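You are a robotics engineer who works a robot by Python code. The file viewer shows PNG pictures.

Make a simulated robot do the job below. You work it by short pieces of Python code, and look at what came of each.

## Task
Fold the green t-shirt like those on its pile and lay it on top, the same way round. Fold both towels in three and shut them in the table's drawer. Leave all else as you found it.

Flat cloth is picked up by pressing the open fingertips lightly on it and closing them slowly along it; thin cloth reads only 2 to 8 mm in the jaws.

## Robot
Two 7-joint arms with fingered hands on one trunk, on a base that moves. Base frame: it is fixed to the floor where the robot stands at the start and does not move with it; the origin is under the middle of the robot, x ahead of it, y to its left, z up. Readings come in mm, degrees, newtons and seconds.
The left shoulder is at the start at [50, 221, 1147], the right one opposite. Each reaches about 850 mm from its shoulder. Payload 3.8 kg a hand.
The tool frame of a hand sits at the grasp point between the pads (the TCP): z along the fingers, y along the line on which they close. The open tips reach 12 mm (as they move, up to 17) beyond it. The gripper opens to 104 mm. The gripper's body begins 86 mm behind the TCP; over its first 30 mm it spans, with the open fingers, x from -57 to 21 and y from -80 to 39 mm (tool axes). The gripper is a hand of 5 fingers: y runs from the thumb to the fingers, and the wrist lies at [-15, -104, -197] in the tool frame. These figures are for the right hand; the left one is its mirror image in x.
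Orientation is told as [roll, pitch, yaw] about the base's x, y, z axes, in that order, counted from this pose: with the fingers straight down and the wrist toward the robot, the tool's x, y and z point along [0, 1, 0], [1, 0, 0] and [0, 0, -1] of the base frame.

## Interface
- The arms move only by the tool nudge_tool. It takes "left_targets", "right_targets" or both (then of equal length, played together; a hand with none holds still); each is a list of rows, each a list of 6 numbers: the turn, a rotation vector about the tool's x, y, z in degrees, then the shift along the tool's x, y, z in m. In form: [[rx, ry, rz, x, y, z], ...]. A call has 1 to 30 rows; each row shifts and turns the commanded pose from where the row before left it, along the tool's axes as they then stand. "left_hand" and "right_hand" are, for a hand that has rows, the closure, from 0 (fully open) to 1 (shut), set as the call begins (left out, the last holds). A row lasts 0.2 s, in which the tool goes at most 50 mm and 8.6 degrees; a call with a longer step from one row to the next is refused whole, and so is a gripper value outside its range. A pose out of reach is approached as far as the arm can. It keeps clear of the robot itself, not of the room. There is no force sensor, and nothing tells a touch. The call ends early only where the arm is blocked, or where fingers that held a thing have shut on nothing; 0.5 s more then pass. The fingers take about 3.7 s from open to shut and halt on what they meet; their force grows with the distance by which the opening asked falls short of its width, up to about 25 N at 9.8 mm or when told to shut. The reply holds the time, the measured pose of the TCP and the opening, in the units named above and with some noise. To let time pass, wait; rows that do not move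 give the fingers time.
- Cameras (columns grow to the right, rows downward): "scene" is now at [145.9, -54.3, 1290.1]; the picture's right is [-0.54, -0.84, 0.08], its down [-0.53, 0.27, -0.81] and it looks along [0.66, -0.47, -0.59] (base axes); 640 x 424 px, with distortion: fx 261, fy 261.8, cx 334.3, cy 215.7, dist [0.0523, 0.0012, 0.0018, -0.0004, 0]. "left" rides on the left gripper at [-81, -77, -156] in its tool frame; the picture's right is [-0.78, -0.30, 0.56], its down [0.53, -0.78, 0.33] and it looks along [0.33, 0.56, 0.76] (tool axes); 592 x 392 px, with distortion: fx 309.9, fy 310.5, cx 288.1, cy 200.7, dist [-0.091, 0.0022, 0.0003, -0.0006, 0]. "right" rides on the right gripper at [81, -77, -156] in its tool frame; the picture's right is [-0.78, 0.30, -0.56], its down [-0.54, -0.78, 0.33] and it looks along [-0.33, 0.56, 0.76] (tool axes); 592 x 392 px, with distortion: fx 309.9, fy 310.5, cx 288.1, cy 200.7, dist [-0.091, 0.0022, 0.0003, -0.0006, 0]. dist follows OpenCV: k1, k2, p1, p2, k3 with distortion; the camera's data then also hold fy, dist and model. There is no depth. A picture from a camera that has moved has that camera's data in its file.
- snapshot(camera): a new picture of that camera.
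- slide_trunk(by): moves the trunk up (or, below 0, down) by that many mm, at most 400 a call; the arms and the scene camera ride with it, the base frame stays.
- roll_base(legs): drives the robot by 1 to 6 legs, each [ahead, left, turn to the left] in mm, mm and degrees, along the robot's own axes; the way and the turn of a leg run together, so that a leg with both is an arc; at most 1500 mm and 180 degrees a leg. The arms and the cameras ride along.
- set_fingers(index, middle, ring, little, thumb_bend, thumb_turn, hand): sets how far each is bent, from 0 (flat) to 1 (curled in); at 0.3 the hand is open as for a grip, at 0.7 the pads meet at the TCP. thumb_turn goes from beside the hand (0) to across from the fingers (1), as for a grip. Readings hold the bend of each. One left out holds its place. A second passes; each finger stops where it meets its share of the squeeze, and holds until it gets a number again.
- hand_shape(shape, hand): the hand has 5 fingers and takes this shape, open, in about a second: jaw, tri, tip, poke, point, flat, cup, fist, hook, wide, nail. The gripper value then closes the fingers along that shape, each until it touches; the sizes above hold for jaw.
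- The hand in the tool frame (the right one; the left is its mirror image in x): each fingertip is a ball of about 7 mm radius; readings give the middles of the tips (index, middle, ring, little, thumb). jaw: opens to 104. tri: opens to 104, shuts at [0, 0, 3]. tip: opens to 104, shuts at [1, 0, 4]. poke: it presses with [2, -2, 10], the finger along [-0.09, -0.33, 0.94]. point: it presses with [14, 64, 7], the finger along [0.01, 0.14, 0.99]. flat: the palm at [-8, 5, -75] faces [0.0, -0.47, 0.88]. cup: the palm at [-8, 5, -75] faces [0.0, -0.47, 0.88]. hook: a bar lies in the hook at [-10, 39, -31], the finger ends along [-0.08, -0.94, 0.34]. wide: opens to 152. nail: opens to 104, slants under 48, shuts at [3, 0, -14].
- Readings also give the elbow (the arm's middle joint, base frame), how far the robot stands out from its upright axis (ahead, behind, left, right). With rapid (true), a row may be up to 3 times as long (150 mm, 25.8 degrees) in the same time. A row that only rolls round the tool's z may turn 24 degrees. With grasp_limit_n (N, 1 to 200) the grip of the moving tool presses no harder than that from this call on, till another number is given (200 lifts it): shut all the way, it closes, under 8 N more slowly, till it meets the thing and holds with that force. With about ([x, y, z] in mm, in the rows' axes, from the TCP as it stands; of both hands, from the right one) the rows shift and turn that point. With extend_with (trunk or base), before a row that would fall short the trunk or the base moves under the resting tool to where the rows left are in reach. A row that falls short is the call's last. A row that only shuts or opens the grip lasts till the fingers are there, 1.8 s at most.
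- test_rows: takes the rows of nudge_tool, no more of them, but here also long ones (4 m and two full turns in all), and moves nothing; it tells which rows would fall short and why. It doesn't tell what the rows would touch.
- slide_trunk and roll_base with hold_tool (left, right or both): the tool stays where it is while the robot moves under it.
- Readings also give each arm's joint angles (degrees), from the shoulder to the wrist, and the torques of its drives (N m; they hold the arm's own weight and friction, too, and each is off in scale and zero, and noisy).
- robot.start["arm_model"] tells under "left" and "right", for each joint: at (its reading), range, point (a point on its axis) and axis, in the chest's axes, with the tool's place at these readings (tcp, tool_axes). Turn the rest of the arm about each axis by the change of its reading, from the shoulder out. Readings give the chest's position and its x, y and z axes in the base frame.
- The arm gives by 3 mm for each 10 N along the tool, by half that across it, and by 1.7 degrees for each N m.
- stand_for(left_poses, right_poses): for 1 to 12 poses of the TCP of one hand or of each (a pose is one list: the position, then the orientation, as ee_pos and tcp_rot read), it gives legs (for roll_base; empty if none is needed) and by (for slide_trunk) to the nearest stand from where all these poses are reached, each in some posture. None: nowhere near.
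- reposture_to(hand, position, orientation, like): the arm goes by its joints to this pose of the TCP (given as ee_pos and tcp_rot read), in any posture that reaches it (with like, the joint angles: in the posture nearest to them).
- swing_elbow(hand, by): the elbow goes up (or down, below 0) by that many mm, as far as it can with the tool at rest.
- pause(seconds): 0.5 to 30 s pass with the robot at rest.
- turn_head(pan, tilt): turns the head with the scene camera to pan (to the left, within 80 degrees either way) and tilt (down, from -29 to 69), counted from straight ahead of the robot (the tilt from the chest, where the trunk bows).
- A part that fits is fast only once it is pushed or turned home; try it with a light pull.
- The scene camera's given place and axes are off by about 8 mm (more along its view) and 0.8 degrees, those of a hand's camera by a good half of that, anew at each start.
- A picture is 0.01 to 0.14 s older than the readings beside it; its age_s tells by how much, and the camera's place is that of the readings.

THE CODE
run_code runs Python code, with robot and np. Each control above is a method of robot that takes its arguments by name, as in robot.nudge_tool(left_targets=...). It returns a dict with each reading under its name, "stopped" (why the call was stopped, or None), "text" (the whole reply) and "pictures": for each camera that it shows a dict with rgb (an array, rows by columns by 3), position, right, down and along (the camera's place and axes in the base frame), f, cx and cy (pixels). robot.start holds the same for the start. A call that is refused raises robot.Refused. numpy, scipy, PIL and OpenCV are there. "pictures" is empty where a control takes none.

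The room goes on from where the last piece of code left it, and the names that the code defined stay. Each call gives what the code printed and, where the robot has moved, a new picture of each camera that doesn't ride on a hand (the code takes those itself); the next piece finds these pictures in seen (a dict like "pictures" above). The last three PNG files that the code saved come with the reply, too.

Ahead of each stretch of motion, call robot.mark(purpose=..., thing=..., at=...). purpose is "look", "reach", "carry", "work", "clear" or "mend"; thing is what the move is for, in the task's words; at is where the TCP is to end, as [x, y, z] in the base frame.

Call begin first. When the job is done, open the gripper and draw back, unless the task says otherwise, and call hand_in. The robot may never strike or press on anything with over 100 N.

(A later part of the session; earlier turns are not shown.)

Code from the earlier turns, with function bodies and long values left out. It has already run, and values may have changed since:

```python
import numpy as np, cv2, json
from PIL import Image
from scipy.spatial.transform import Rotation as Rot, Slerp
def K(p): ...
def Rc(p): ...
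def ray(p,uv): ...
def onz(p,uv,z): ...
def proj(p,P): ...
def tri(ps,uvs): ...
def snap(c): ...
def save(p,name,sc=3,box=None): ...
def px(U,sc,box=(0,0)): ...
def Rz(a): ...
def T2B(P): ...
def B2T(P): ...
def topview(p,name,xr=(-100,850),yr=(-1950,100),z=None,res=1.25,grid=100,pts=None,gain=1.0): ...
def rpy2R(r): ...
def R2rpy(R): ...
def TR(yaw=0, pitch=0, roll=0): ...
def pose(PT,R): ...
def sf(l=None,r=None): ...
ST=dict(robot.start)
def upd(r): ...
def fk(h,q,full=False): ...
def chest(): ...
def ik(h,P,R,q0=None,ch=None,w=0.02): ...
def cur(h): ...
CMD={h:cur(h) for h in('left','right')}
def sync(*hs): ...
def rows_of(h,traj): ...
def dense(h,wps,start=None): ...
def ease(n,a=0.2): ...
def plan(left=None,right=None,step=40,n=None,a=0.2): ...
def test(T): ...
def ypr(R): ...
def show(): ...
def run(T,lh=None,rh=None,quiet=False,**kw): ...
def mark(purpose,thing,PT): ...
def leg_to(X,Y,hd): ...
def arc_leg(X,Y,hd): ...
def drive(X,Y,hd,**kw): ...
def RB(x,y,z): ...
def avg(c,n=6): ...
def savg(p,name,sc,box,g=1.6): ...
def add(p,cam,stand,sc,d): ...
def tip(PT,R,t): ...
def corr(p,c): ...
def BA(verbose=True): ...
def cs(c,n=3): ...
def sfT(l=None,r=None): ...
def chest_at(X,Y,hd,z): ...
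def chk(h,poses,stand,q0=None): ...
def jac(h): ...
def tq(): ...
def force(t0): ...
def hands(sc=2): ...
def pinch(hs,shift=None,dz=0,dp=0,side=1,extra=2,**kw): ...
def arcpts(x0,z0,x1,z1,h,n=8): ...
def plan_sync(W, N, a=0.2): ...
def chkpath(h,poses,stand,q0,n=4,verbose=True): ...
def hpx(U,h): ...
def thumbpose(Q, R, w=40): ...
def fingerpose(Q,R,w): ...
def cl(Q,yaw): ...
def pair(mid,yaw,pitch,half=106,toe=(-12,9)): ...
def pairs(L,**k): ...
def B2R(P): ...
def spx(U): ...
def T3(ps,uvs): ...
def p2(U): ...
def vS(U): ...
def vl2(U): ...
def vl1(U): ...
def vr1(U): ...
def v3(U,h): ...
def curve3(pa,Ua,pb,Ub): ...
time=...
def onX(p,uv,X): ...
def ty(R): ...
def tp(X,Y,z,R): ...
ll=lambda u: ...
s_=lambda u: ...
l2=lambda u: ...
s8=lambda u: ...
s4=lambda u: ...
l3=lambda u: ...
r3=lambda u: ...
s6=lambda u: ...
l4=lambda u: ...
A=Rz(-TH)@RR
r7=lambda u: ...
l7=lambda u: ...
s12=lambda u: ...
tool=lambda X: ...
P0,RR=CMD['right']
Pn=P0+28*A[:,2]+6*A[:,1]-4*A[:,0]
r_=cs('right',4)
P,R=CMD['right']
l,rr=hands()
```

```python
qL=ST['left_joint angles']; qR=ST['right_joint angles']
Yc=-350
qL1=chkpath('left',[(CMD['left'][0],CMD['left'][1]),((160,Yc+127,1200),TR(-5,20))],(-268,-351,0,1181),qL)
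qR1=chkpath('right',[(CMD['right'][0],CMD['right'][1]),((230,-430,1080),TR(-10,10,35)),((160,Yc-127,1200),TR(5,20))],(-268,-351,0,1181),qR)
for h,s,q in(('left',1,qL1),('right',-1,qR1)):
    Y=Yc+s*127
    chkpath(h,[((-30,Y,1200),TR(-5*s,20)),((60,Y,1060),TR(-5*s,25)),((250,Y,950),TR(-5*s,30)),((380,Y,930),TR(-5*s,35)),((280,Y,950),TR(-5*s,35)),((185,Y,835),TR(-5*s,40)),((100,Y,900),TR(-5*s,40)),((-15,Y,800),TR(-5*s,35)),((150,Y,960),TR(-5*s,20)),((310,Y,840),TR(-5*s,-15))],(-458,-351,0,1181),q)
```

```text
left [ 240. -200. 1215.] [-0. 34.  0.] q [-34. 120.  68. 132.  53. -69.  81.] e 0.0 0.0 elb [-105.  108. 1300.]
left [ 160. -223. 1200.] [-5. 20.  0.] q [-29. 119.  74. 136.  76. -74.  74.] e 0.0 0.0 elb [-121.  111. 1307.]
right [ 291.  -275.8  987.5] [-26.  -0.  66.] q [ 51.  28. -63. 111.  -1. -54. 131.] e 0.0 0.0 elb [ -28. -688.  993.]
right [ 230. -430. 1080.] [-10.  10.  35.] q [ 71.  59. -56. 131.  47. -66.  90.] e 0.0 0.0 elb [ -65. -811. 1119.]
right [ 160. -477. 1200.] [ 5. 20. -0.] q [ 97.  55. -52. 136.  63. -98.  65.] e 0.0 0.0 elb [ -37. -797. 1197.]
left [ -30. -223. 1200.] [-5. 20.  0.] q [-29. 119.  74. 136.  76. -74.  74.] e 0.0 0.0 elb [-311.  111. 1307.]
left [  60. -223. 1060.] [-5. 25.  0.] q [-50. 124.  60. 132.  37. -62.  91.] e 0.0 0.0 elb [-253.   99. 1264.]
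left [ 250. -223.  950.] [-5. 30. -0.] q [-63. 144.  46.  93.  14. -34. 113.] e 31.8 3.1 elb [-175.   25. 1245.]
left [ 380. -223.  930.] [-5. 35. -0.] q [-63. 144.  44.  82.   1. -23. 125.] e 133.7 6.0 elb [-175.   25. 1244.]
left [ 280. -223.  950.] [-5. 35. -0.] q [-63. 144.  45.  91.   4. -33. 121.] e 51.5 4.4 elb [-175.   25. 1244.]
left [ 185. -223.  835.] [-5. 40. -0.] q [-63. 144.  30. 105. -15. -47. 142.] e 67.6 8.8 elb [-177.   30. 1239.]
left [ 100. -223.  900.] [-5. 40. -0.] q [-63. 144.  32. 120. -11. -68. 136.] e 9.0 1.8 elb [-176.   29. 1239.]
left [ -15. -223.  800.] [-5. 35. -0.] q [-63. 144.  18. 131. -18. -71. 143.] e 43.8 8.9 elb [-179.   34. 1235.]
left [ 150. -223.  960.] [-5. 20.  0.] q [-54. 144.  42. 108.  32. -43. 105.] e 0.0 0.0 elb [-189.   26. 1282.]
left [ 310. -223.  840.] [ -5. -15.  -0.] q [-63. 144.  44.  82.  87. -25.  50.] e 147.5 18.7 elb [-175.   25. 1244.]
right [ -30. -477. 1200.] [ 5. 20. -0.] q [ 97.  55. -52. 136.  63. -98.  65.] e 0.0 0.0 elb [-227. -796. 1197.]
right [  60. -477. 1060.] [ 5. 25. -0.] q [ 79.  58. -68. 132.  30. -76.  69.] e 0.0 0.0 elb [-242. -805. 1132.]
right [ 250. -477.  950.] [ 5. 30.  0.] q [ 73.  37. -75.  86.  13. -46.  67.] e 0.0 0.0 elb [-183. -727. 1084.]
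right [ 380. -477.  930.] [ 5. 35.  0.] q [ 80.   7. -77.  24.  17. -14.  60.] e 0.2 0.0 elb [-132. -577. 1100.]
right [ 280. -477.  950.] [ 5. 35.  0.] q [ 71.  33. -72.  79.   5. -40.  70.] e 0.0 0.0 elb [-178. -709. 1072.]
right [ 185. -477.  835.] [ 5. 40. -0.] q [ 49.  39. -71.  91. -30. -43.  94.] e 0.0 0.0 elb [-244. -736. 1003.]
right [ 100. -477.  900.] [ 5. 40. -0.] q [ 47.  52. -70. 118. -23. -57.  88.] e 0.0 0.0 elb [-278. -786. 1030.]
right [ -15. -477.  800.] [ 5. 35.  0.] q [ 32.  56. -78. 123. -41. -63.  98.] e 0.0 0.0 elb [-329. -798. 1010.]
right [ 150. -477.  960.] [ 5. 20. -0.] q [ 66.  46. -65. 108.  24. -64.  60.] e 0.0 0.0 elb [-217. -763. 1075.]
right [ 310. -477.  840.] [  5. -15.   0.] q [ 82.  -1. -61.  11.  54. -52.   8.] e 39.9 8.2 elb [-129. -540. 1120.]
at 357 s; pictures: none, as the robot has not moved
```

```python
def tst(h,ps):
    r=robot.test_rows(**{h+'_targets':rows_of(h,[(np.array(p,float),R) for p,R in ps])}); print(r['text'][:900]); print('--'); return r
# equivalent poses for base at -268 (shift +190)
tail=[((160,-223,1200),TR(-5,20)),((250,-223,1060),TR(-5,25)),((440,-223,950),TR(-5,30)),((540,-223,930),TR(-5,35)),((375,-223,835),TR(-5,40))]
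tst('left',tail)
for Y in (-60,-20,20,60):
    print(Y); tst('left',[((200,Y,1190),TR(0,25))]+tail)
```

```text
left hand would fall short: row 3, 4, 5 (row 3: joint 1, 2 at its end (1 is at the shoulder); short by 23.0 mm and 1.0 degrees; another posture of the arm reaches the last pose; with extend_with the robot looks for a place from which the rows are in reach)
left fingertips at the last pose, as now bent (base frame): [[1048.0, -332.0, 834.0], [1053.0, -313.0, 834.0], [1056.0, -297.0, 835.0], [1057.0, -280.0, 845.0], [1042.0, -321.0, 828.0]]
--
-60
left hand would fall short: row 4, 5, 6 (row 4: joint 1, 2 at its end (1 is at the shoulder); short by 23.0 mm and 1.0 degrees; another posture of the arm reaches the last pose; with extend_with the robot looks for a place from which the rows are in reach)
left fingertips at the last pose, as now bent (base frame): [[1048.0, -331.0, 834.0], [1053.0, -313.0, 834.0], [1056.0, -297.0, 835.0], [1057.0, -280.0, 845.0], [1042.0, -321.0, 828.0]]
--
-20
left hand would fall short: row 4, 5, 6 (row 4: joint 1, 2 at its end (1 is at the shoulder); short by 23.0 mm and 1.0 degrees; another posture of the arm reaches the last pose; with extend_with the robot looks for a place from which the rows are in reach)
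left fingertips at the last pose, as now bent (base frame): [[1048.0, -331.0, 834.0], [1053.0, -313.0, 834.0], [1056.0, -297.0, 835.0], [1057.0, -280.0, 845.0], [1042.0, -321.0, 828.0]]
--
20
left hand would fall short: row 4, 5, 6 (row 4: joint 1, 2 at its end (1 is at the shoulder); short by 23.0 mm and 1.0 degrees; another posture of the arm reaches the last pose; with extend_with the robot looks for a place from which the rows are in reach)
left fingertips at the last pose, as now bent (base frame): [[1048.0, -331.0, 834.0], [1053.0, -313.0, 834.0], [1056.0, -297.0, 835.0], [1057.0, -280.0, 845.0], [1042.0, -321.0, 828.0]]
--
60
left hand would fall short: row 4, 5, 6 (row 4: joint 1, 2 at its end (1 is at the shoulder); short by 23.0 mm and 1.0 degrees; another posture of the arm reaches the last pose; with extend_with the robot looks for a place from which the rows are in reach)
left fingertips at the last pose, as now bent (base frame): [[1048.0, -331.0, 834.0], [1053.0, -313.0, 834.0], [1056.0, -297.0, 835.0], [1057.0, -280.0, 845.0], [1042.0, -321.0, 828.0]]
--
at 357 s; pictures: scene
```

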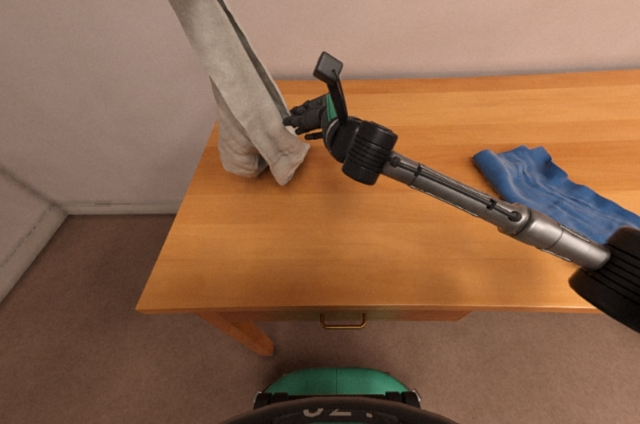

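```python
s=1;Y=Yc+127
for bx,cz in((-458,1000),(-360,1000),(-330,1040),(-300,1060)):
    print(bx,cz)
    chkpath('left',[((bx+428,Y,cz+20),TR(-5*s,20)),((250,Y,970),TR(-5*s,30)),((380,Y,930),TR(-5*s,35)),((280,Y,950),TR(-5*s,35)),((185,Y,835),TR(-5*s,40))],(bx,-351,0,cz),qL1)
for via in [((150,0,1100),TR(0,20)),((120,40,1100),TR(0,20)),((100,60,1050),TR(0,10)),((140,0,1150),TR(-20,20)),((160,-40,1150),TR(-30,20))]:
    print(via[0]); r=robot.test_rows(left_targets=rows_of('left',[(np.array(p,float),R) for p,R in [via]+tail])); print(r['text'][:150])
```

```text
-458 1000
left [ -30. -223. 1020.] [-5. 20.  0.] q [-18. 117.  85. 141.  85. -83.  75.] e 6.0 1.5 elb [-261.  118. 1112.]
left [ 250. -223.  970.] [-5. 30. -0.] q [-42. 135.  71. 102.  48. -52.  73.] e 0.0 0.0 elb [-154.   56. 1089.]
left [ 380. -223.  930.] [-5. 35. -0.] q [-63. 144.  83.  76.  35. -36.  68.] e 21.2 2.9 elb [-106.   18. 1021.]
left [ 280. -223.  950.] [-5. 35. -0.] q [-60. 135.  86.  99.  34. -52.  71.] e 0.0 0.0 elb [-134.   56. 1030.]
left [ 185. -223.  835.] [-5. 40. -0.] q [-63. 125.  69. 123.   3. -61. 100.] e 0.0 0.0 elb [-166.   92. 1005.]
-360 1000
left [  68. -223. 1020.] [-5. 20.  0.] q [-18. 117.  85. 141.  85. -83.  75.] e 6.0 1.5 elb [-163.  118. 1112.]
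left [ 250. -223.  970.] [-5. 30. -0.] q [-36. 125.  71. 124.  47. -62.  79.] e 0.0 0.0 elb [-100.   95. 1088.]
left [ 380. -223.  930.] [-5. 35. -0.] q [-49. 137.  69.  99.  33. -47.  83.] e 0.0 0.0 elb [ -40.   49. 1067.]
left [ 280. -223.  950.] [-5. 35. -0.] q [-42. 126.  70. 122.  34. -59.  85.] e 0.0 0.0 elb [ -86.   91. 1073.]
left [ 185. -223.  835.] [-5. 40. -0.] q [-58. 119.  61. 141.  -0. -72. 103.] e 8.0 0.3 elb [ -95.  112. 1011.]
-330 1040
left [  98. -223. 1060.] [-5. 20.  0.] q [-20. 117.  82. 141.  82. -80.  75.] e 2.2 0.5 elb [-147.  118. 1153.]
left [ 250. -223.  970.] [-5. 30. -0.] q [-41. 123.  67. 130.  39. -63.  86.] e 0.0 0.0 elb [ -85.  101. 1119.]
left [ 380. -223.  930.] [-5. 35. -0.] q [-53. 136.  65. 104.  25. -48.  91.] e 0.0 0.0 elb [ -25.   55. 1098.]
left [ 280. -223.  950.] [-5. 35. -0.] q [-47. 124.  66. 127.  26. -60.  92.] e 0.0 0.0 elb [ -70.   96. 1104.]
left [ 185. -223.  835.] [-5. 40. -0.] q [-63. 122.  53. 141. -10. -76. 110.] e 8.9 0.3 elb [ -66.  104. 1046.]
-300 1060
left [ 128. -223. 1080.] [-5. 20.  0.] q [-21. 116.  80. 141.  81. -79.  75.] e 0.3 0.1 elb [-124.  119. 1174.]
left [ 250. -223.  970.] [-5. 30. -0.] q [-43. 121.  64. 136.  35. -65.  89.] e 0.0 0.0 elb [ -67.  108. 1133.]
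left [ 380. -223.  930.] [-5. 35. -0.] q [-55. 133.  63. 109.  20. -51.  96.] e 0.0 0.0 elb [  -8.   64. 1114.]
left [ 280. -223.  950.] [-5. 35. -0.] q [-49. 123.  63. 132.  22. -63.  95.] e 0.0 0.0 elb [ -52.  102. 1118.]
left [ 185. -223.  835.] [-5. 40. -0.] q [-63. 128.  44. 141. -15. -82. 117.] e 17.8 1.1 elb [ -23.   88. 1072.]
(150, 0, 1100)
left hand would fall short: row 4, 5, 6 (row 4: joint 1, 2 at its end (1 is at the shoulder); short by 23.0 mm and 1.0 degrees; another posture of the
(120, 40, 1100)
left hand would fall short: row 2 (row 2: joint 4 at its end (1 is at the shoulder); short by 190.0 mm and 4.0 degrees; another posture of the arm rea
(100, 60, 1050)
left hand would fall short: row 2 (row 2: joint 4 at its end (1 is at the shoulder); short by 186.0 mm and 7.0 degrees; another posture of the arm rea
(140, 0, 1150)
left hand would fall short: row 4, 5, 6 (row 4: joint 1, 2 at its end (1 is at the shoulder); short by 23.0 mm and 1.0 degrees; another posture of the
(160, -40, 1150)
left hand would fall short: row 4, 5, 6 (row 4: joint 1, 2 at its end (1 is at the shoulder); short by 23.0 mm and 1.0 degrees; another posture of the
at 357 s; pictures: scene
```

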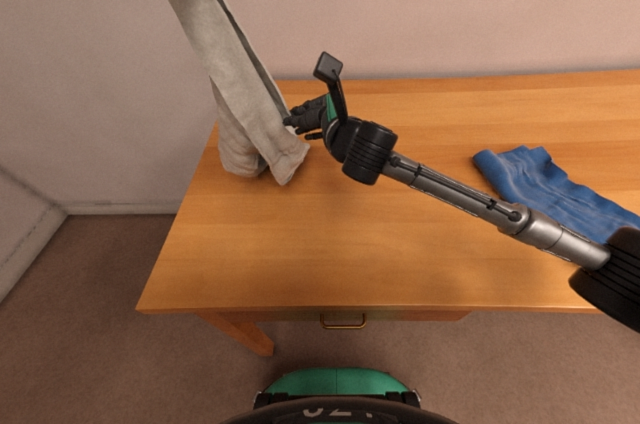

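```python
for X,z,pt in((100,1345,25),(120,1345,35),(80,1345,20)):
    print(X,z,pt)
    qL1=chkpath('left',[(CMD['left'][0],CMD['left'][1]),((X,Yc+127,z),TR(-5,pt))],(-268,-351,0,1181),qL)
    qR1=chkpath('right',[(CMD['right'][0],CMD['right'][1]),((230,-430,1150),TR(-10,15,35)),((X,Yc-127,z),TR(5,pt))],(-268,-351,0,1181),qR)
def stretchT(X,z,pt,N=20,sp=254):
    L0,RL0=CMD['left']; R0,RR0=CMD['right']
    L1=np.array([X,Yc+sp/2,z]); RL1=TR(-5,pt); RR1=TR(5,pt)
    d0=R0-L0; d1=np.array([0,-sp,0.])
    n0=np.linalg.norm(d0); ax=np.cross(d0,d1); ax/=np.linalg.norm(ax); ang=np.arccos(d0@d1/n0/sp)
    sl=Slerp([0,1],Rot.from_matrix(np.array([RL0,RL1]))); sr=Slerp([0,1],Rot.from_matrix(np.array([RR0,RR1])))
    T={'left':[],'right':[]}
    for u in ease(N,0.2):
        u=min(u,1); L=L0+(L1-L0)*u
        d=Rot.from_rotvec(ax*ang*u).apply(d0)/n0*(n0+(sp-n0)*u**3)
        T['left'].append((L,sl(u).as_matrix())); T['right'].append((L+d,sr(u).as_matrix()))
    return T
T=stretchT(110,1345,30); r=test(T)
```

```text
100 1345 25
left [ 240. -200. 1215.] [-0. 34.  0.] q [-34. 120.  68. 132.  53. -69.  81.] e 0.0 0.0 elb [-105.  108. 1300.]
left [ 100. -223. 1345.] [-5. 25.  0.] q [-16. 123.  87. 124.  95. -85.  65.] e 0.0 0.0 elb [-151.   99. 1346.]
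right [ 291.  -275.8  987.5] [-26.  -0.  66.] q [ 51.  28. -63. 111.  -1. -54. 131.] e 0.0 0.0 elb [ -28. -688.  993.]
right [ 230. -430. 1150.] [-10.  15.  35.] q [ 77.  57. -51. 131.  51. -72.  87.] e 0.0 0.0 elb [ -50. -804. 1134.]
right [ 100. -477. 1345.] [ 5. 25. -0.] q [ 119.   45.  -45.  124.   76. -112.   63.] e 0.0 0.0 elb [ -28. -764. 1279.]
120 1345 35
left [ 240. -200. 1215.] [-0. 34.  0.] q [-34. 120.  68. 132.  53. -69.  81.] e 0.0 0.0 elb [-105.  108. 1300.]
left [ 120. -223. 1345.] [-5. 35. -0.] q [-17. 120.  85. 131.  83. -80.  69.] e 0.0 0.0 elb [-154.  108. 1333.]
right [ 291.  -275.8  987.5] [-26.  -0.  66.] q [ 51.  28. -63. 111.  -1. -54. 131.] e 0.0 0.0 elb [ -28. -688.  993.]
right [ 230. -430. 1150.] [-10.  15.  35.] q [ 77.  57. -51. 131.  51. -72.  87.] e 0.0 0.0 elb [ -50. -804. 1134.]
right [ 120. -477. 1345.] [ 5. 35.  0.] q [ 114.   48.  -44.  131.   66. -106.   62.] e 0.0 0.0 elb [ -32. -777. 1260.]
80 1345 20
left [ 240. -200. 1215.] [-0. 34.  0.] q [-34. 120.  68. 132.  53. -69.  81.] e 0.0 0.0 elb [-105.  108. 1300.]
left [  80. -223. 1345.] [-5. 20.  0.] q [-16. 124.  88. 122. 101. -89.  64.] e 0.0 0.0 elb [-153.   95. 1351.]
right [ 291.  -275.8  987.5] [-26.  -0.  66.] q [ 51.  28. -63. 111.  -1. -54. 131.] e 0.0 0.0 elb [ -28. -688.  993.]
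right [ 230. -430. 1150.] [-10.  15.  35.] q [ 77.  57. -51. 131.  51. -72.  87.] e 0.0 0.0 elb [ -50. -804. 1134.]
right [  80. -477. 1345.] [ 5. 20. -0.] q [ 125.   47.  -50.  122.   85. -112.   65.] e 0.0 0.0 elb [ -44. -768. 1299.]
every row is in reach
left fingertips at the last pose, as now bent (base frame): [[798.0, -245.0, 1343.0], [802.0, -226.0, 1343.0], [806.0, -210.0, 1345.0], [808.0, -195.0, 1356.0], [790.0, -234.0, 1339.0]]
right fingertips at the last pose, as now bent (base frame): [[718.0, -472.0, 1343.0], [717.0, -488.0, 1344.0], [706.0, -504.0, 1344.0], [697.0, -517.0, 1356.0], [705.0, -475.0, 1337.0]]
at 357 s; pictures: scene
```

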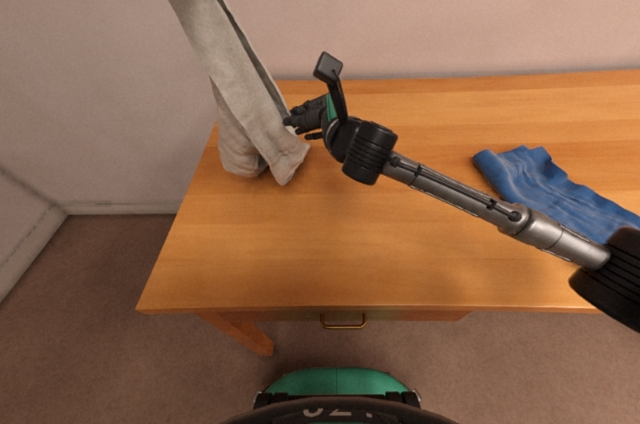

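```python
T=stretchT(110,1345,28,N=20,sp=248)
for h in T:
    rr=np.array(rows_of(h,T[h])); print(h,np.linalg.norm(rr[:,3:],axis=1).max(),np.linalg.norm(rr[:,:3],axis=1).max())
mark('work','white towel',T['right'][-1][0])
r=run(T)
print({k:ST[k] for k in ST if 'tip' in k})
l,rr=hands()
Image.fromarray(np.hstack([l['rgb'],rr['rgb']])).save('lr.png')
```

```text
left 0.011052210663221276 0.4648087202970317
right 0.02842226314453142 4.164028855739875
left T [ 109.8 -225.  1344.8] ypr [-4.7 28.2 -0.2] err [-0.2  1.  -0.2] w 0.0 q [-16. 122.  84. 126.  90. -82.  66.] elb [-156.   99. 1344.]
right T [ 110.8 -473.8 1344.8] ypr [ 5.2 27.8 -0.1] err [ 0.8  0.2 -0.2] w 0.0 q [ 124.   49.  -53.  125.   76. -104.   64.] elb [ -51. -779. 1289.]
t 361.8 base T [-268.  -350.8] -0.1 chest [-268.2 -353.2 1181.2] bow 6.3 [-253.0, 203.0] None
{'left_fingertips': [[-7.5, 5.6, 5.0], [11.6, 1.3, 3.7], [28.3, -0.6, 0.1], [42.6, 1.5, -12.7], [-0.6, -6.3, 2.7]], 'right_fingertips': [[6.0, 3.8, 4.5], [-10.0, 6.1, 4.6], [-28.3, -0.2, 0.9], [-43.3, 2.2, -11.1], [0.1, -8.4, 3.8]]}
at 362 s; pictures: scene, h.png, lr.png
```

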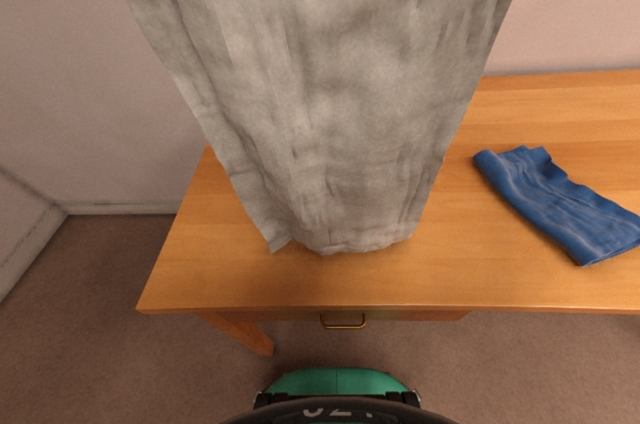

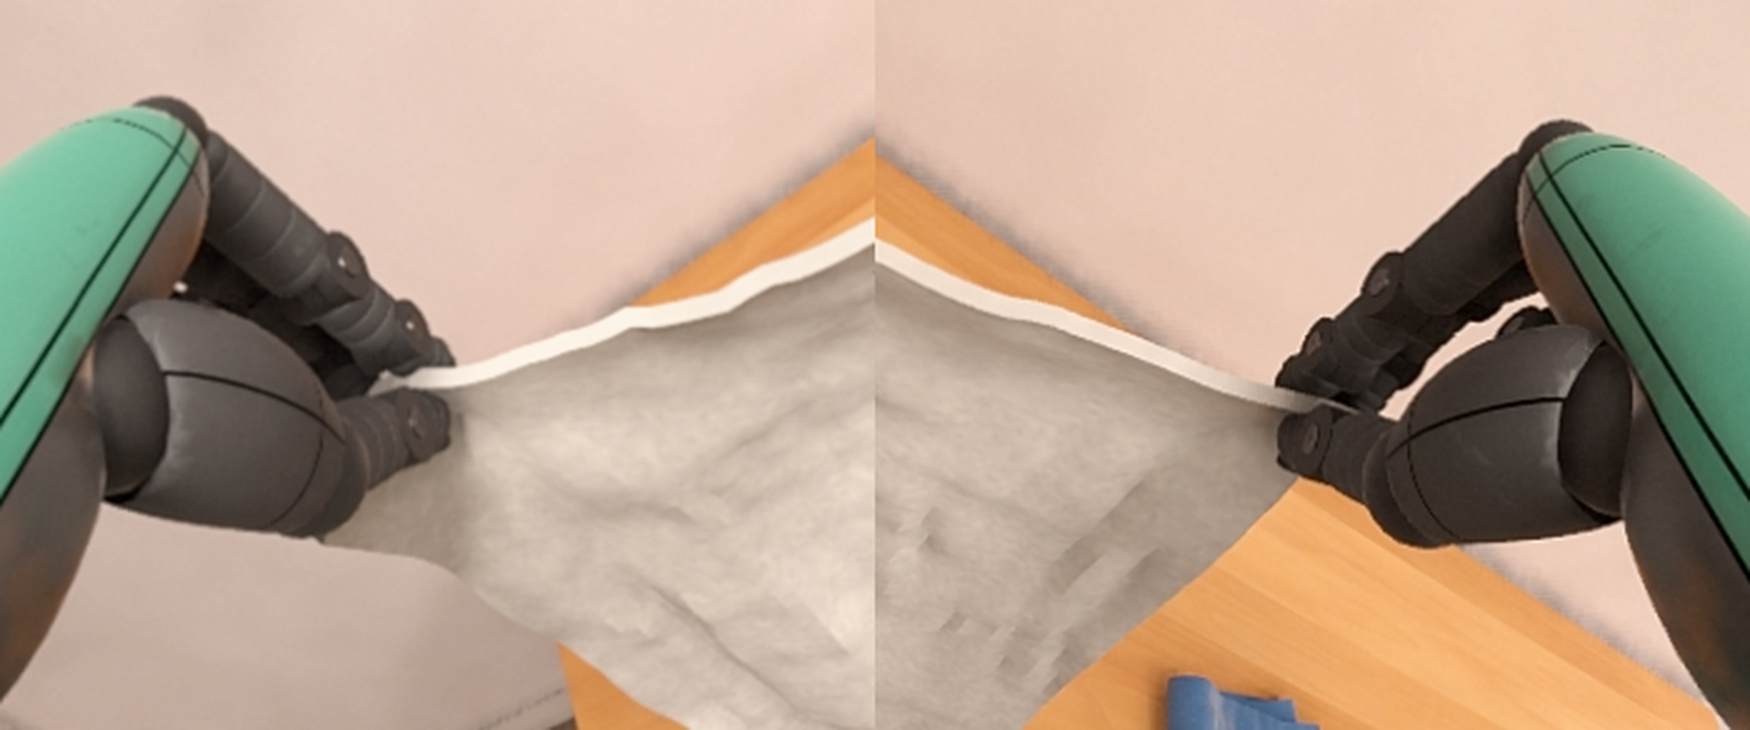

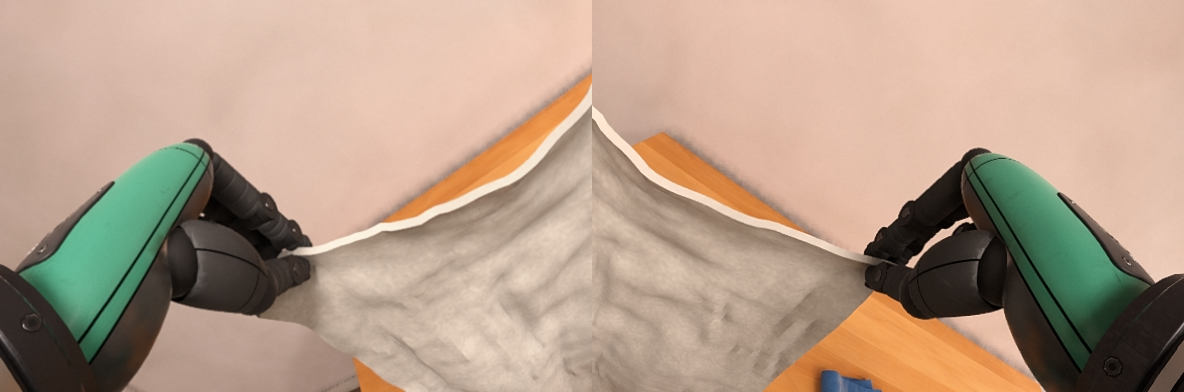

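```python
s=cs('scene',4); savg(s,'s.png',4,(190,140,470,300),1.2)
for uv in [(272,252),(292,240),(325,254),(385,248),(410,237)]:
    print(uv,'onz',onz(s,np.array([uv],float),800.5).round(0),'onX',onX(s,np.array([uv],float),120).round(0))
Ua=np.array([(312,250),(345,240),(380,227),(415,221),(450,203),(490,188),(520,172),(550,140),(575,115),(590,97)],float)
Ub=np.array([(868,258),(830,245),(790,227),(750,217),(700,197),(660,180),(640,160),(620,135),(595,112)],float)-[592,0]
try:
    print(curve3(l,Ua,rr,Ub))
except Exception as e: print(e)
```

```text
(272, 252) onz [[ 793. -237.  800.]] onX [ 120. -218.  779.]
(292, 240) onz [[ 806. -282.  800.]] onX [ 120. -267.  829.]
(325, 254) onz [[ 752. -338.  800.]] onX [ 120. -331.  767.]
(385, 248) onz [[ 724. -459.  800.]] onX [ 120. -458.  793.]
(410, 237) onz [[ 730. -520.  800.]] onX [ 120. -500.  837.]
[-177. -345. 1547.] 0 2.7
[-213. -335. 1578.] 5 0.0
[-425. -330. 1758.] 37 0.0
[ 118. -298. 1306.] 183 0.0
[ 104. -319. 1316.] 168 0.0
[ 104. -342. 1309.] 139 0.2
[  82. -350. 1328.] 140 1.3
[  68. -361. 1345.] 134 0.0
[  65. -372. 1351.] 118 0.0
[  67. -382. 1352.] 102 0.0
[[-176.7 -344.7 1547. ]
 [-212.6 -334.6 1578.2]
 [-425.2 -330.1 1757.9]
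 [ 118.5 -298.  1306.1]
 [ 104.  -319.3 1315.6]
 [ 103.5 -342.3 1308.8]
 [  82.2 -350.5 1328.4]
 [  68.3 -360.9 1345. ]
 [  65.3 -372.1 1350.7]
 [  66.8 -381.8 1352.2]]
at 365 s; pictures: s.png
```

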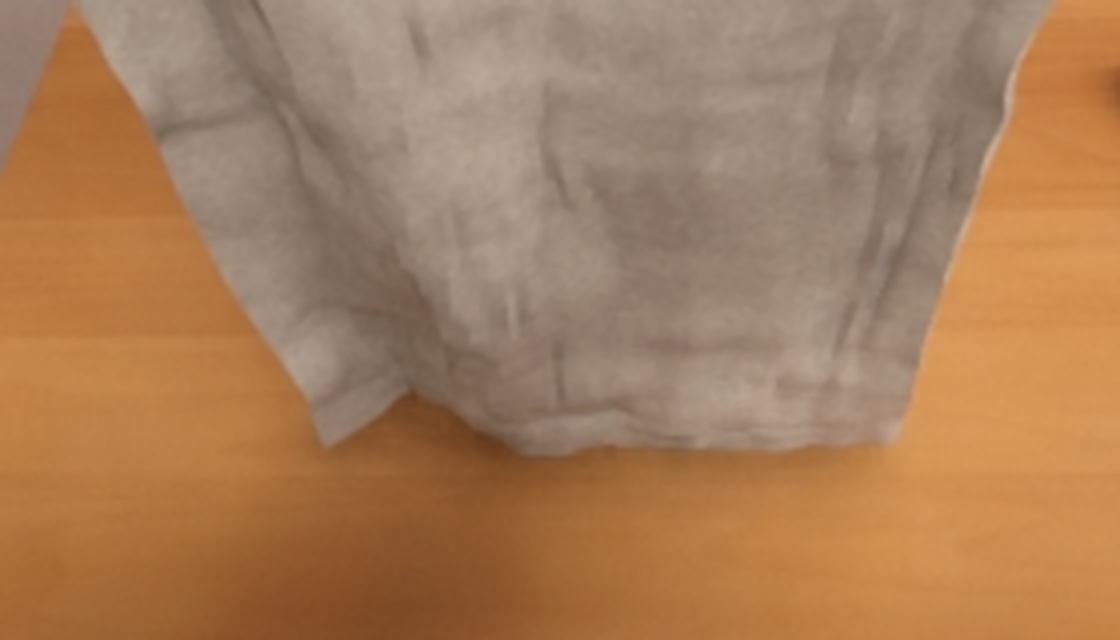

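```python
mark('work','white towel',(-70,-474,1345))
drive(-448,-351,0)
s=cs('scene',3); savg(s,'s.png',2,(100,0,540,424),1.2)
```

```text
left T [ -71.7 -224.6 1344.4] ypr [-4.6 28.2 -0.2] err [0. 0. 0.] w 0.0 q [-16. 122.  84. 126.  90. -82.  66.] elb [-339.   99. 1344.]
right T [ -69.7 -473.  1344.6] ypr [ 5.4 27.8 -0.1] err [0. 0. 0.] w 0.0 q [ 124.   49.  -53.  125.   76. -104.   64.] elb [-231. -778. 1289.]
t 367.5 base T [-451.2 -353.3] 0.1 chest [-448.8 -353.5 1181.5] bow 6.3 [-253.0, 203.0] None
at 368 s; pictures: scene, s.png
```

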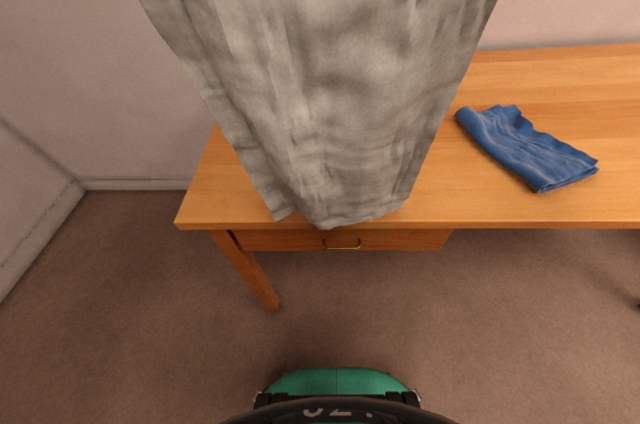

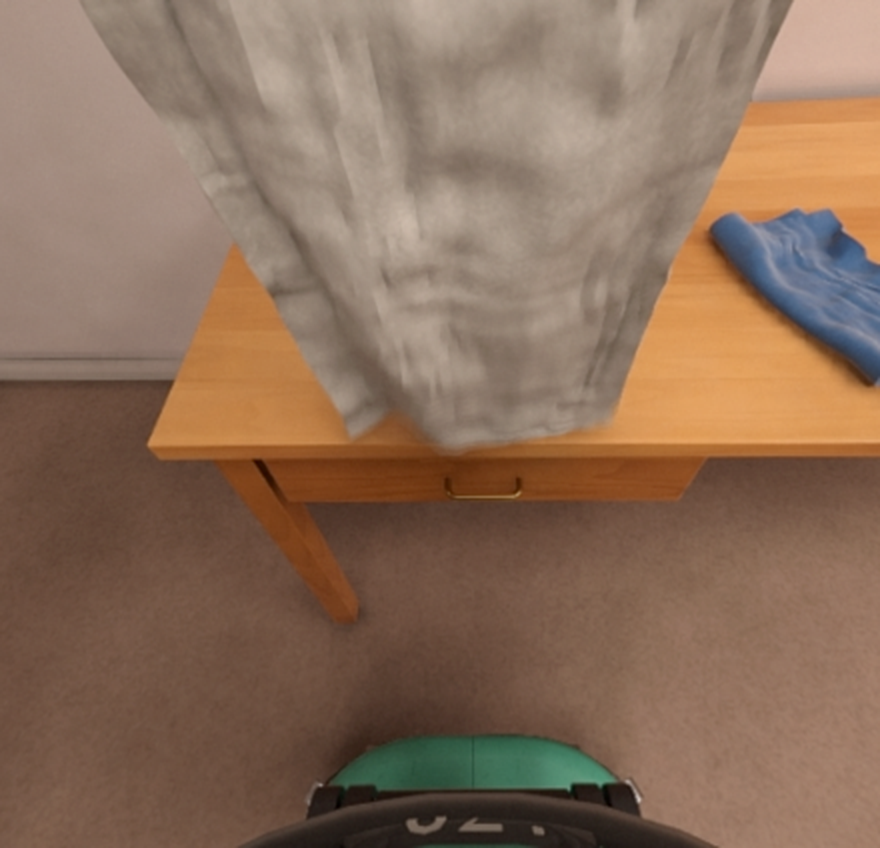

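```python
ims=[]
for i in range(6):
    p=robot.snapshot(camera='scene'); ims.append(p['pictures']['scene']['rgb'][150:290,230:450]); print(p.get('t')); time.sleep(0.25)
Image.fromarray(np.vstack([np.hstack(ims[:3]),np.hstack(ims[3:])])).resize((1320,560),Image.LANCZOS).save('s.png')
```

```text
None
None
None
None
None
None
at 372 s; pictures: s.png
```

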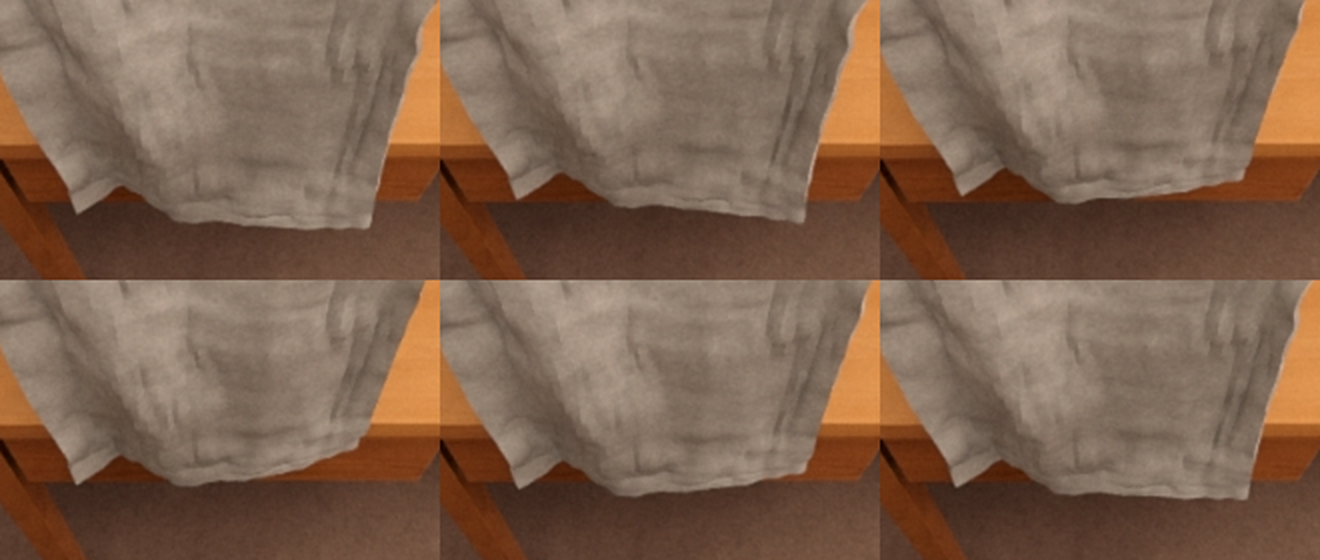

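```python
mark('work','white towel',(-70,-474,1160))
upd(robot.slide_trunk(by=-185)); sync(); show()
s=cs('scene',2); savg(s,'s.png',2,(100,0,540,424),1.2)
def two(ws,sp=252,toe=5):
    return {h:[((X,Yc+s*sp/2,z),TR(-toe*s,pt)) for X,z,pt in ws] for h,s in(('left',1),('right',-1))}
T=plan_sync(two([(60,1110,28),(200,1085,30),(300,1085,32),(345,965,38),(270,935,40),(190,835,42)]),30); r=test(T)
```

```text
left T [ -74.5 -224.7 1161.4] ypr [-4.5 28.4  0. ] err [0. 0. 0.] w 0.0 q [ 36. 127.  62. 125. 112. -77.  62.] elb [-367.   86. 1154.]
right T [ -72.7 -472.9 1161.7] ypr [ 5.2 28.1  0. ] err [0. 0. 0.] w 0.0 q [ 147.   45.  -46.  124.   86. -115.   69.] elb [-162. -763. 1105.]
t 375.2 base T [-451.1 -353.2] 0.1 chest [-371.8 -353.2  975.9] bow 22.3 [-68.0, 388.0] None
every row is in reach
left fingertips at the last pose, as now bent (base frame): [[874.0, -275.0, 832.0], [878.0, -256.0, 832.0], [882.0, -240.0, 832.0], [882.0, -224.0, 843.0], [867.0, -264.0, 826.0]]
right fingertips at the last pose, as now bent (base frame): [[795.0, -497.0, 832.0], [793.0, -513.0, 832.0], [782.0, -529.0, 831.0], [772.0, -542.0, 842.0], [784.0, -501.0, 823.0]]
at 376 s; pictures: scene, s.png
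```

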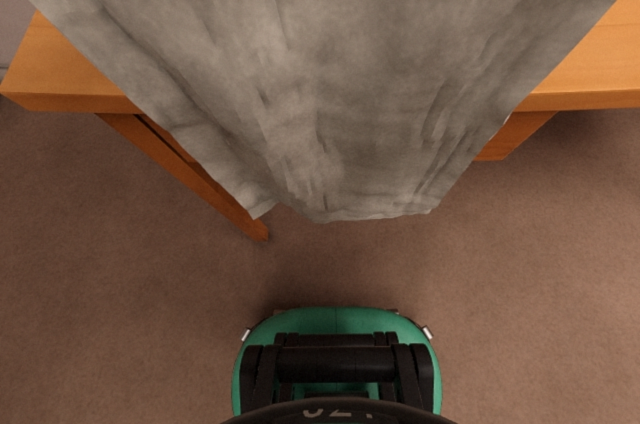

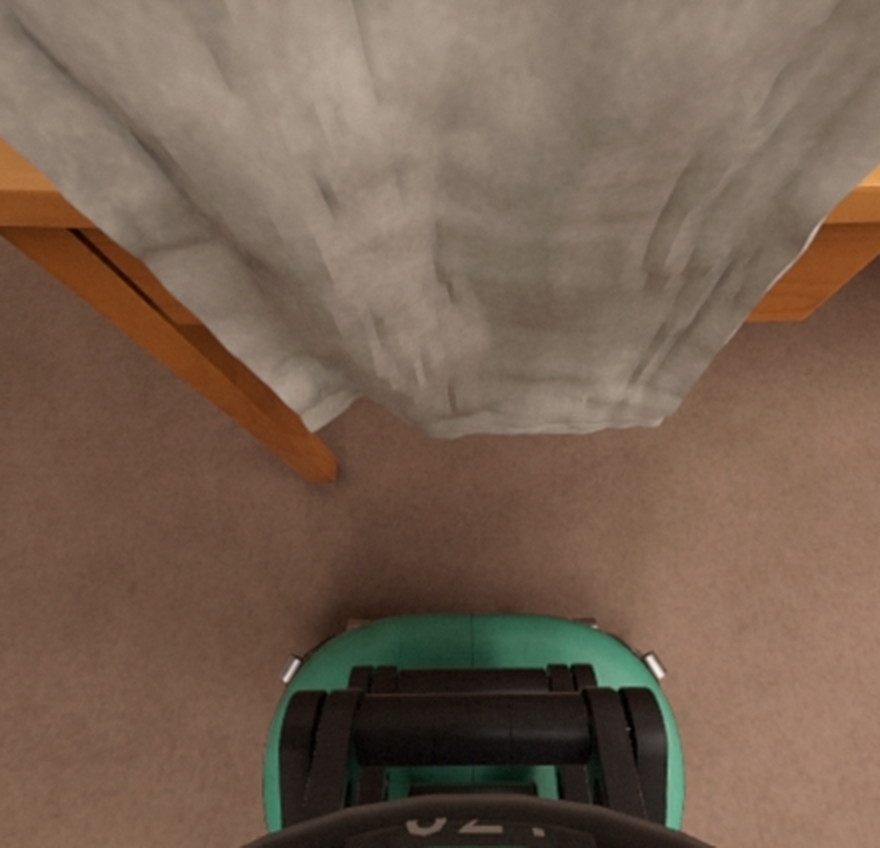

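```python
upd(robot.turn_head(pan=0,tilt=14))
T=plan_sync(two([(60,1090,28),(190,1040,30),(300,1040,32)]),16)
mark('work','white towel',T['right'][-1][0])
r=run(T)
s=cs('scene',3); savg(s,'s.png',2,(80,60,560,424),1.2)
l,rr=hands()
```

```text
left T [ 301.7 -225.1 1037.1] ypr [-5.1 31.9  0.1] err [ 1.7 -1.1 -2.9] w 0.0 q [-26. 144.  64.  88.  66. -46.  63.] elb [-139.   19. 1119.]
right T [ 302.2 -475.  1036.8] ypr [ 5.2 31.7 -0.2] err [ 2.2  1.  -3.2] w 0.0 q [124.  38. -74.  88.  48. -65.  49.] elb [ -90. -730. 1016.]
t 383.7 base T [-451.  -353.2] 0.1 chest [-370.5 -353.1  975.5] bow 22.4 [-68.0, 388.0] None
at 384 s; pictures: scene, s.png, h.png
```

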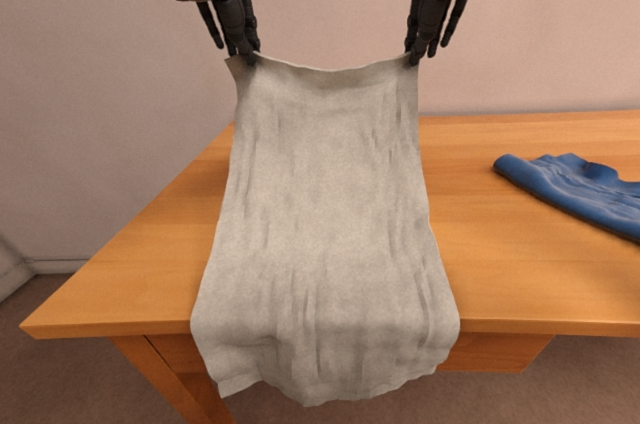

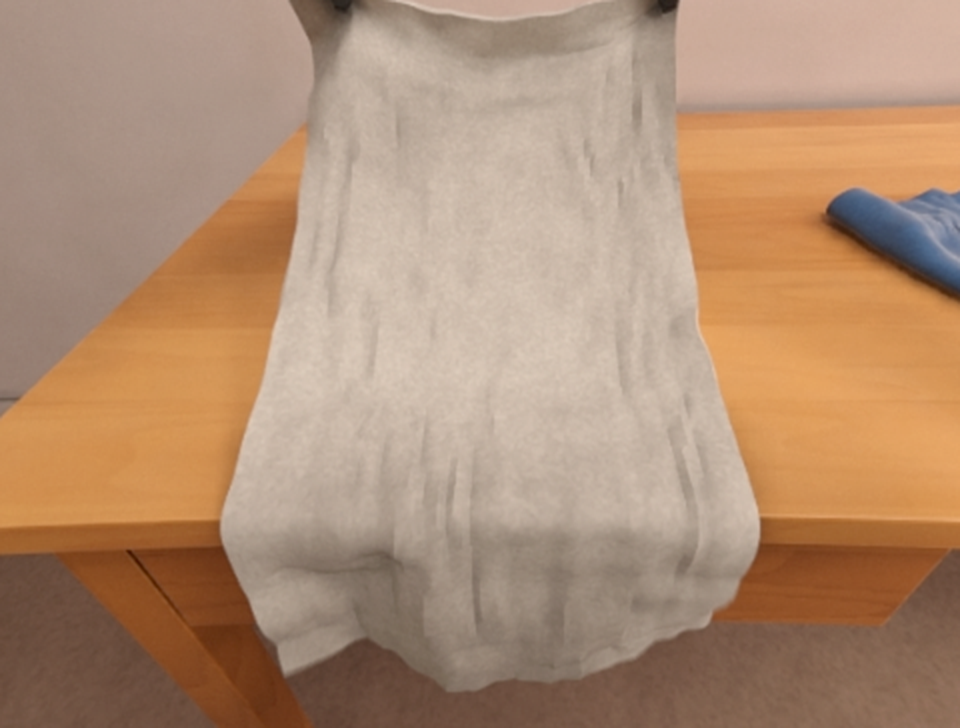

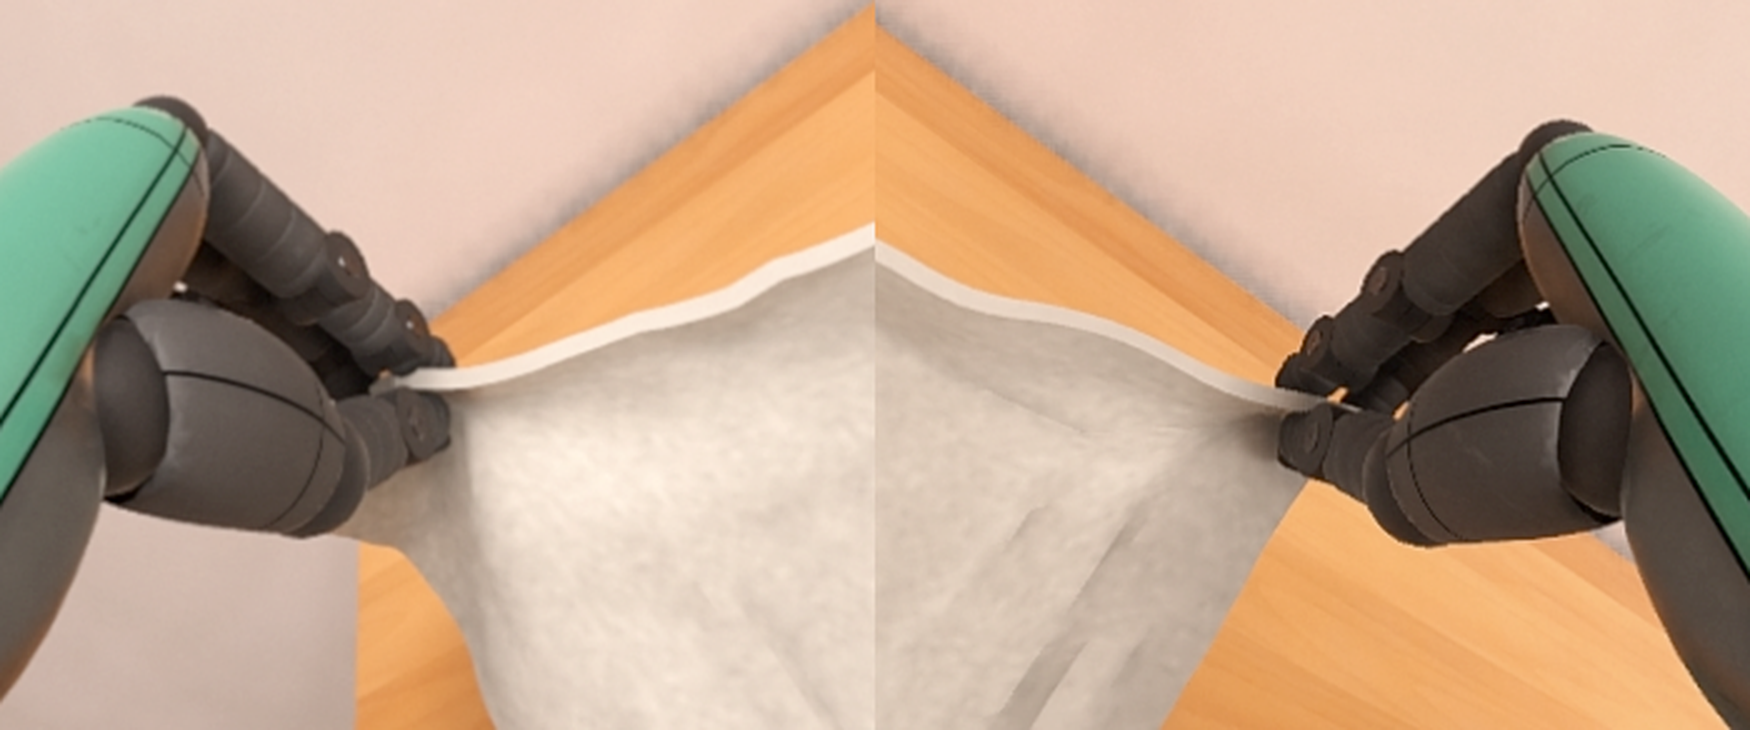

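```python
for X in(-10,-25):
    print(X,[onX(s,np.array([uv],float),X)[0].round(0).tolist() for uv in [(221,398),(262,380),(306,405),(380,396),(435,373)]])
print(onz(s,np.array([(191,321),(459,320)],float),802))
print(B2T(s['position']))
T=plan_sync(two([(345,1095,34),(360,965,38),(280,935,40),(190,835,42)]),20); r=test(T)
T=plan_sync(two([(400,1050,38),(400,965,40),(280,935,40),(190,835,42)]),20); r=test(T)
```

```text
-10 [-10.0, -10.0, -10.0, -10.0, -10.0]
-25 [-25.0, -25.0, -25.0, -25.0, -25.0]
[[ 700.2 -164.9  802. ]
 [ 599.8 -456.2  802. ]]
[-176.1 -353.2 1081.9]
left hand would fall short: row 4 (row 4: joint 2 at its end (1 is at the shoulder); short by 16.0 mm and 1.0 degrees; another posture of the arm reaches the last pose; with extend_with the robot looks for a place from which the rows are in reach)
left fingertips at the last pose, as now bent (base frame): [[874.0, -275.0, 832.0], [879.0, -256.0, 832.0], [882.0, -240.0, 832.0], [882.0, -224.0, 843.0], [867.0, -264.0, 826.0]]
right fingertips at the last pose, as now bent (base frame): [[796.0, -498.0, 831.0], [793.0, -516.0, 832.0], [783.0, -529.0, 831.0], [772.0, -542.0, 843.0], [786.0, -501.0, 824.0]]
left hand would fall short: row 3, 4, 5 (row 3: joint 2 at its end (1 is at the shoulder); short by 11.0 mm and 0.0 degrees; another posture of the arm reaches the last pose; with extend_with the robot looks for a place from which the rows are in reach)
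left fingertips at the last pose, as now bent (base frame): [[874.0, -275.0, 832.0], [878.0, -256.0, 832.0], [882.0, -240.0, 833.0], [882.0, -224.0, 843.0], [867.0, -264.0, 826.0]]
right fingertips at the last pose, as now bent (base frame): [[796.0, -498.0, 831.0], [793.0, -516.0, 832.0], [783.0, -529.0, 832.0], [772.0, -542.0, 843.0], [786.0, -501.0, 824.0]]
at 385 s; pictures: scene
```

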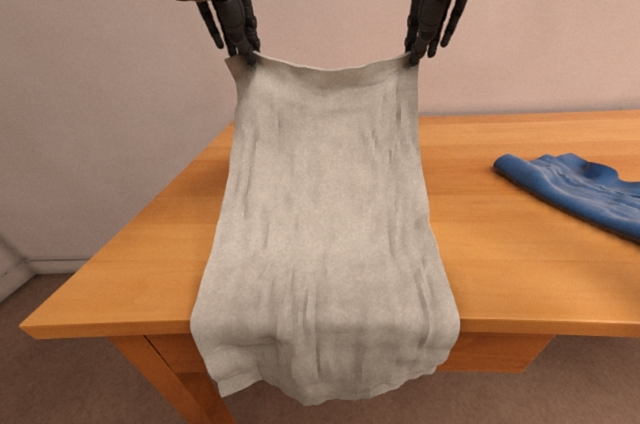

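```python
for X in(-10,-25):
    print(X,[np.ravel(onX(s,np.array([uv],float),X)).round(0).tolist() for uv in [(221,398),(262,380),(306,405),(380,396),(435,373)]])
print(B2T(onz(s,np.array([(191,321),(459,320)],float),802)))
for ws in ([(350,1090,48),(360,965,45),(280,935,42),(190,835,42)],[(375,1060,50),(375,965,48),(280,935,42),(190,835,42)]):
    T=plan_sync(two(ws),20); r=robot.test_rows(**{h+'_targets':rows_of(h,T[h]) for h in T}); print(r['text'][:140])
```

```text
-10 [[-10.0, -174.0, 608.0], [-10.0, -246.0, 666.0], [-10.0, -303.0, 574.0], [-10.0, -420.0, 609.0], [-10.0, -488.0, 688.0]]
-25 [[-25.0, -190.0, 651.0], [-25.0, -256.0, 703.0], [-25.0, -307.0, 620.0], [-25.0, -414.0, 652.0], [-25.0, -476.0, 723.0]]
[[  -2.2 -185.8  802. ]
 [  -2.5 -493.9  802. ]]
every row is in reach
left fingertips at the last pose, as now bent (base frame): [[874.0, -275.0, 832.0], [878.0, -256.0, 832.0], [882.0, -
every row is in reach
left fingertips at the last pose, as now bent (base frame): [[874.0, -275.0, 832.0], [879.0, -256.0, 831.0], [882.0, -
at 385 s; pictures: scene
```

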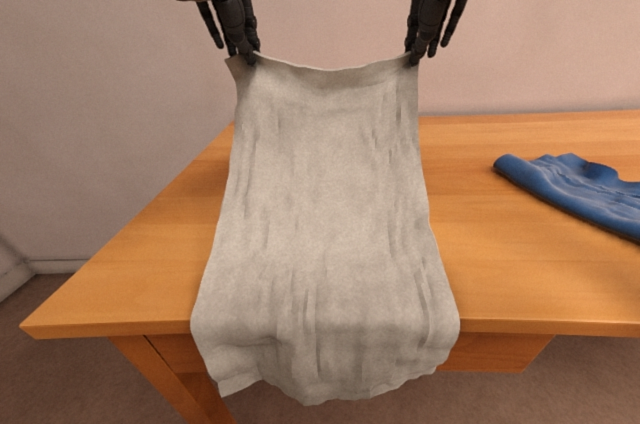

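```python
T=plan_sync(two([(352,1092,48)]),7)
mark('work','white towel',T['right'][-1][0])
r=run(T)
s=cs('scene',3); savg(s,'s.png',3,(150,200,500,424),1.2)
l,rr=hands()
```

```text
left T [ 354.7 -225.2 1088.6] ypr [-5.2 47.6 -0.1] err [ 2.7 -1.2 -3.4] w 0.0 q [-32. 146.  69.  80.  44. -38.  75.] elb [-119.    9. 1102.]
right T [ 354.6 -475.  1088. ] ypr [ 5.1 47.6 -0. ] err [ 2.6  1.  -4. ] w 0.0 q [122.  34. -73.  81.  33. -51.  54.] elb [ -81. -715. 1011.]
t 387.8 base T [-451.  -353.2] 0.1 chest [-370.3 -353.2  975.3] bow 22.5 [-68.0, 388.0] None
at 388 s; pictures: scene, s.png, h.png
```

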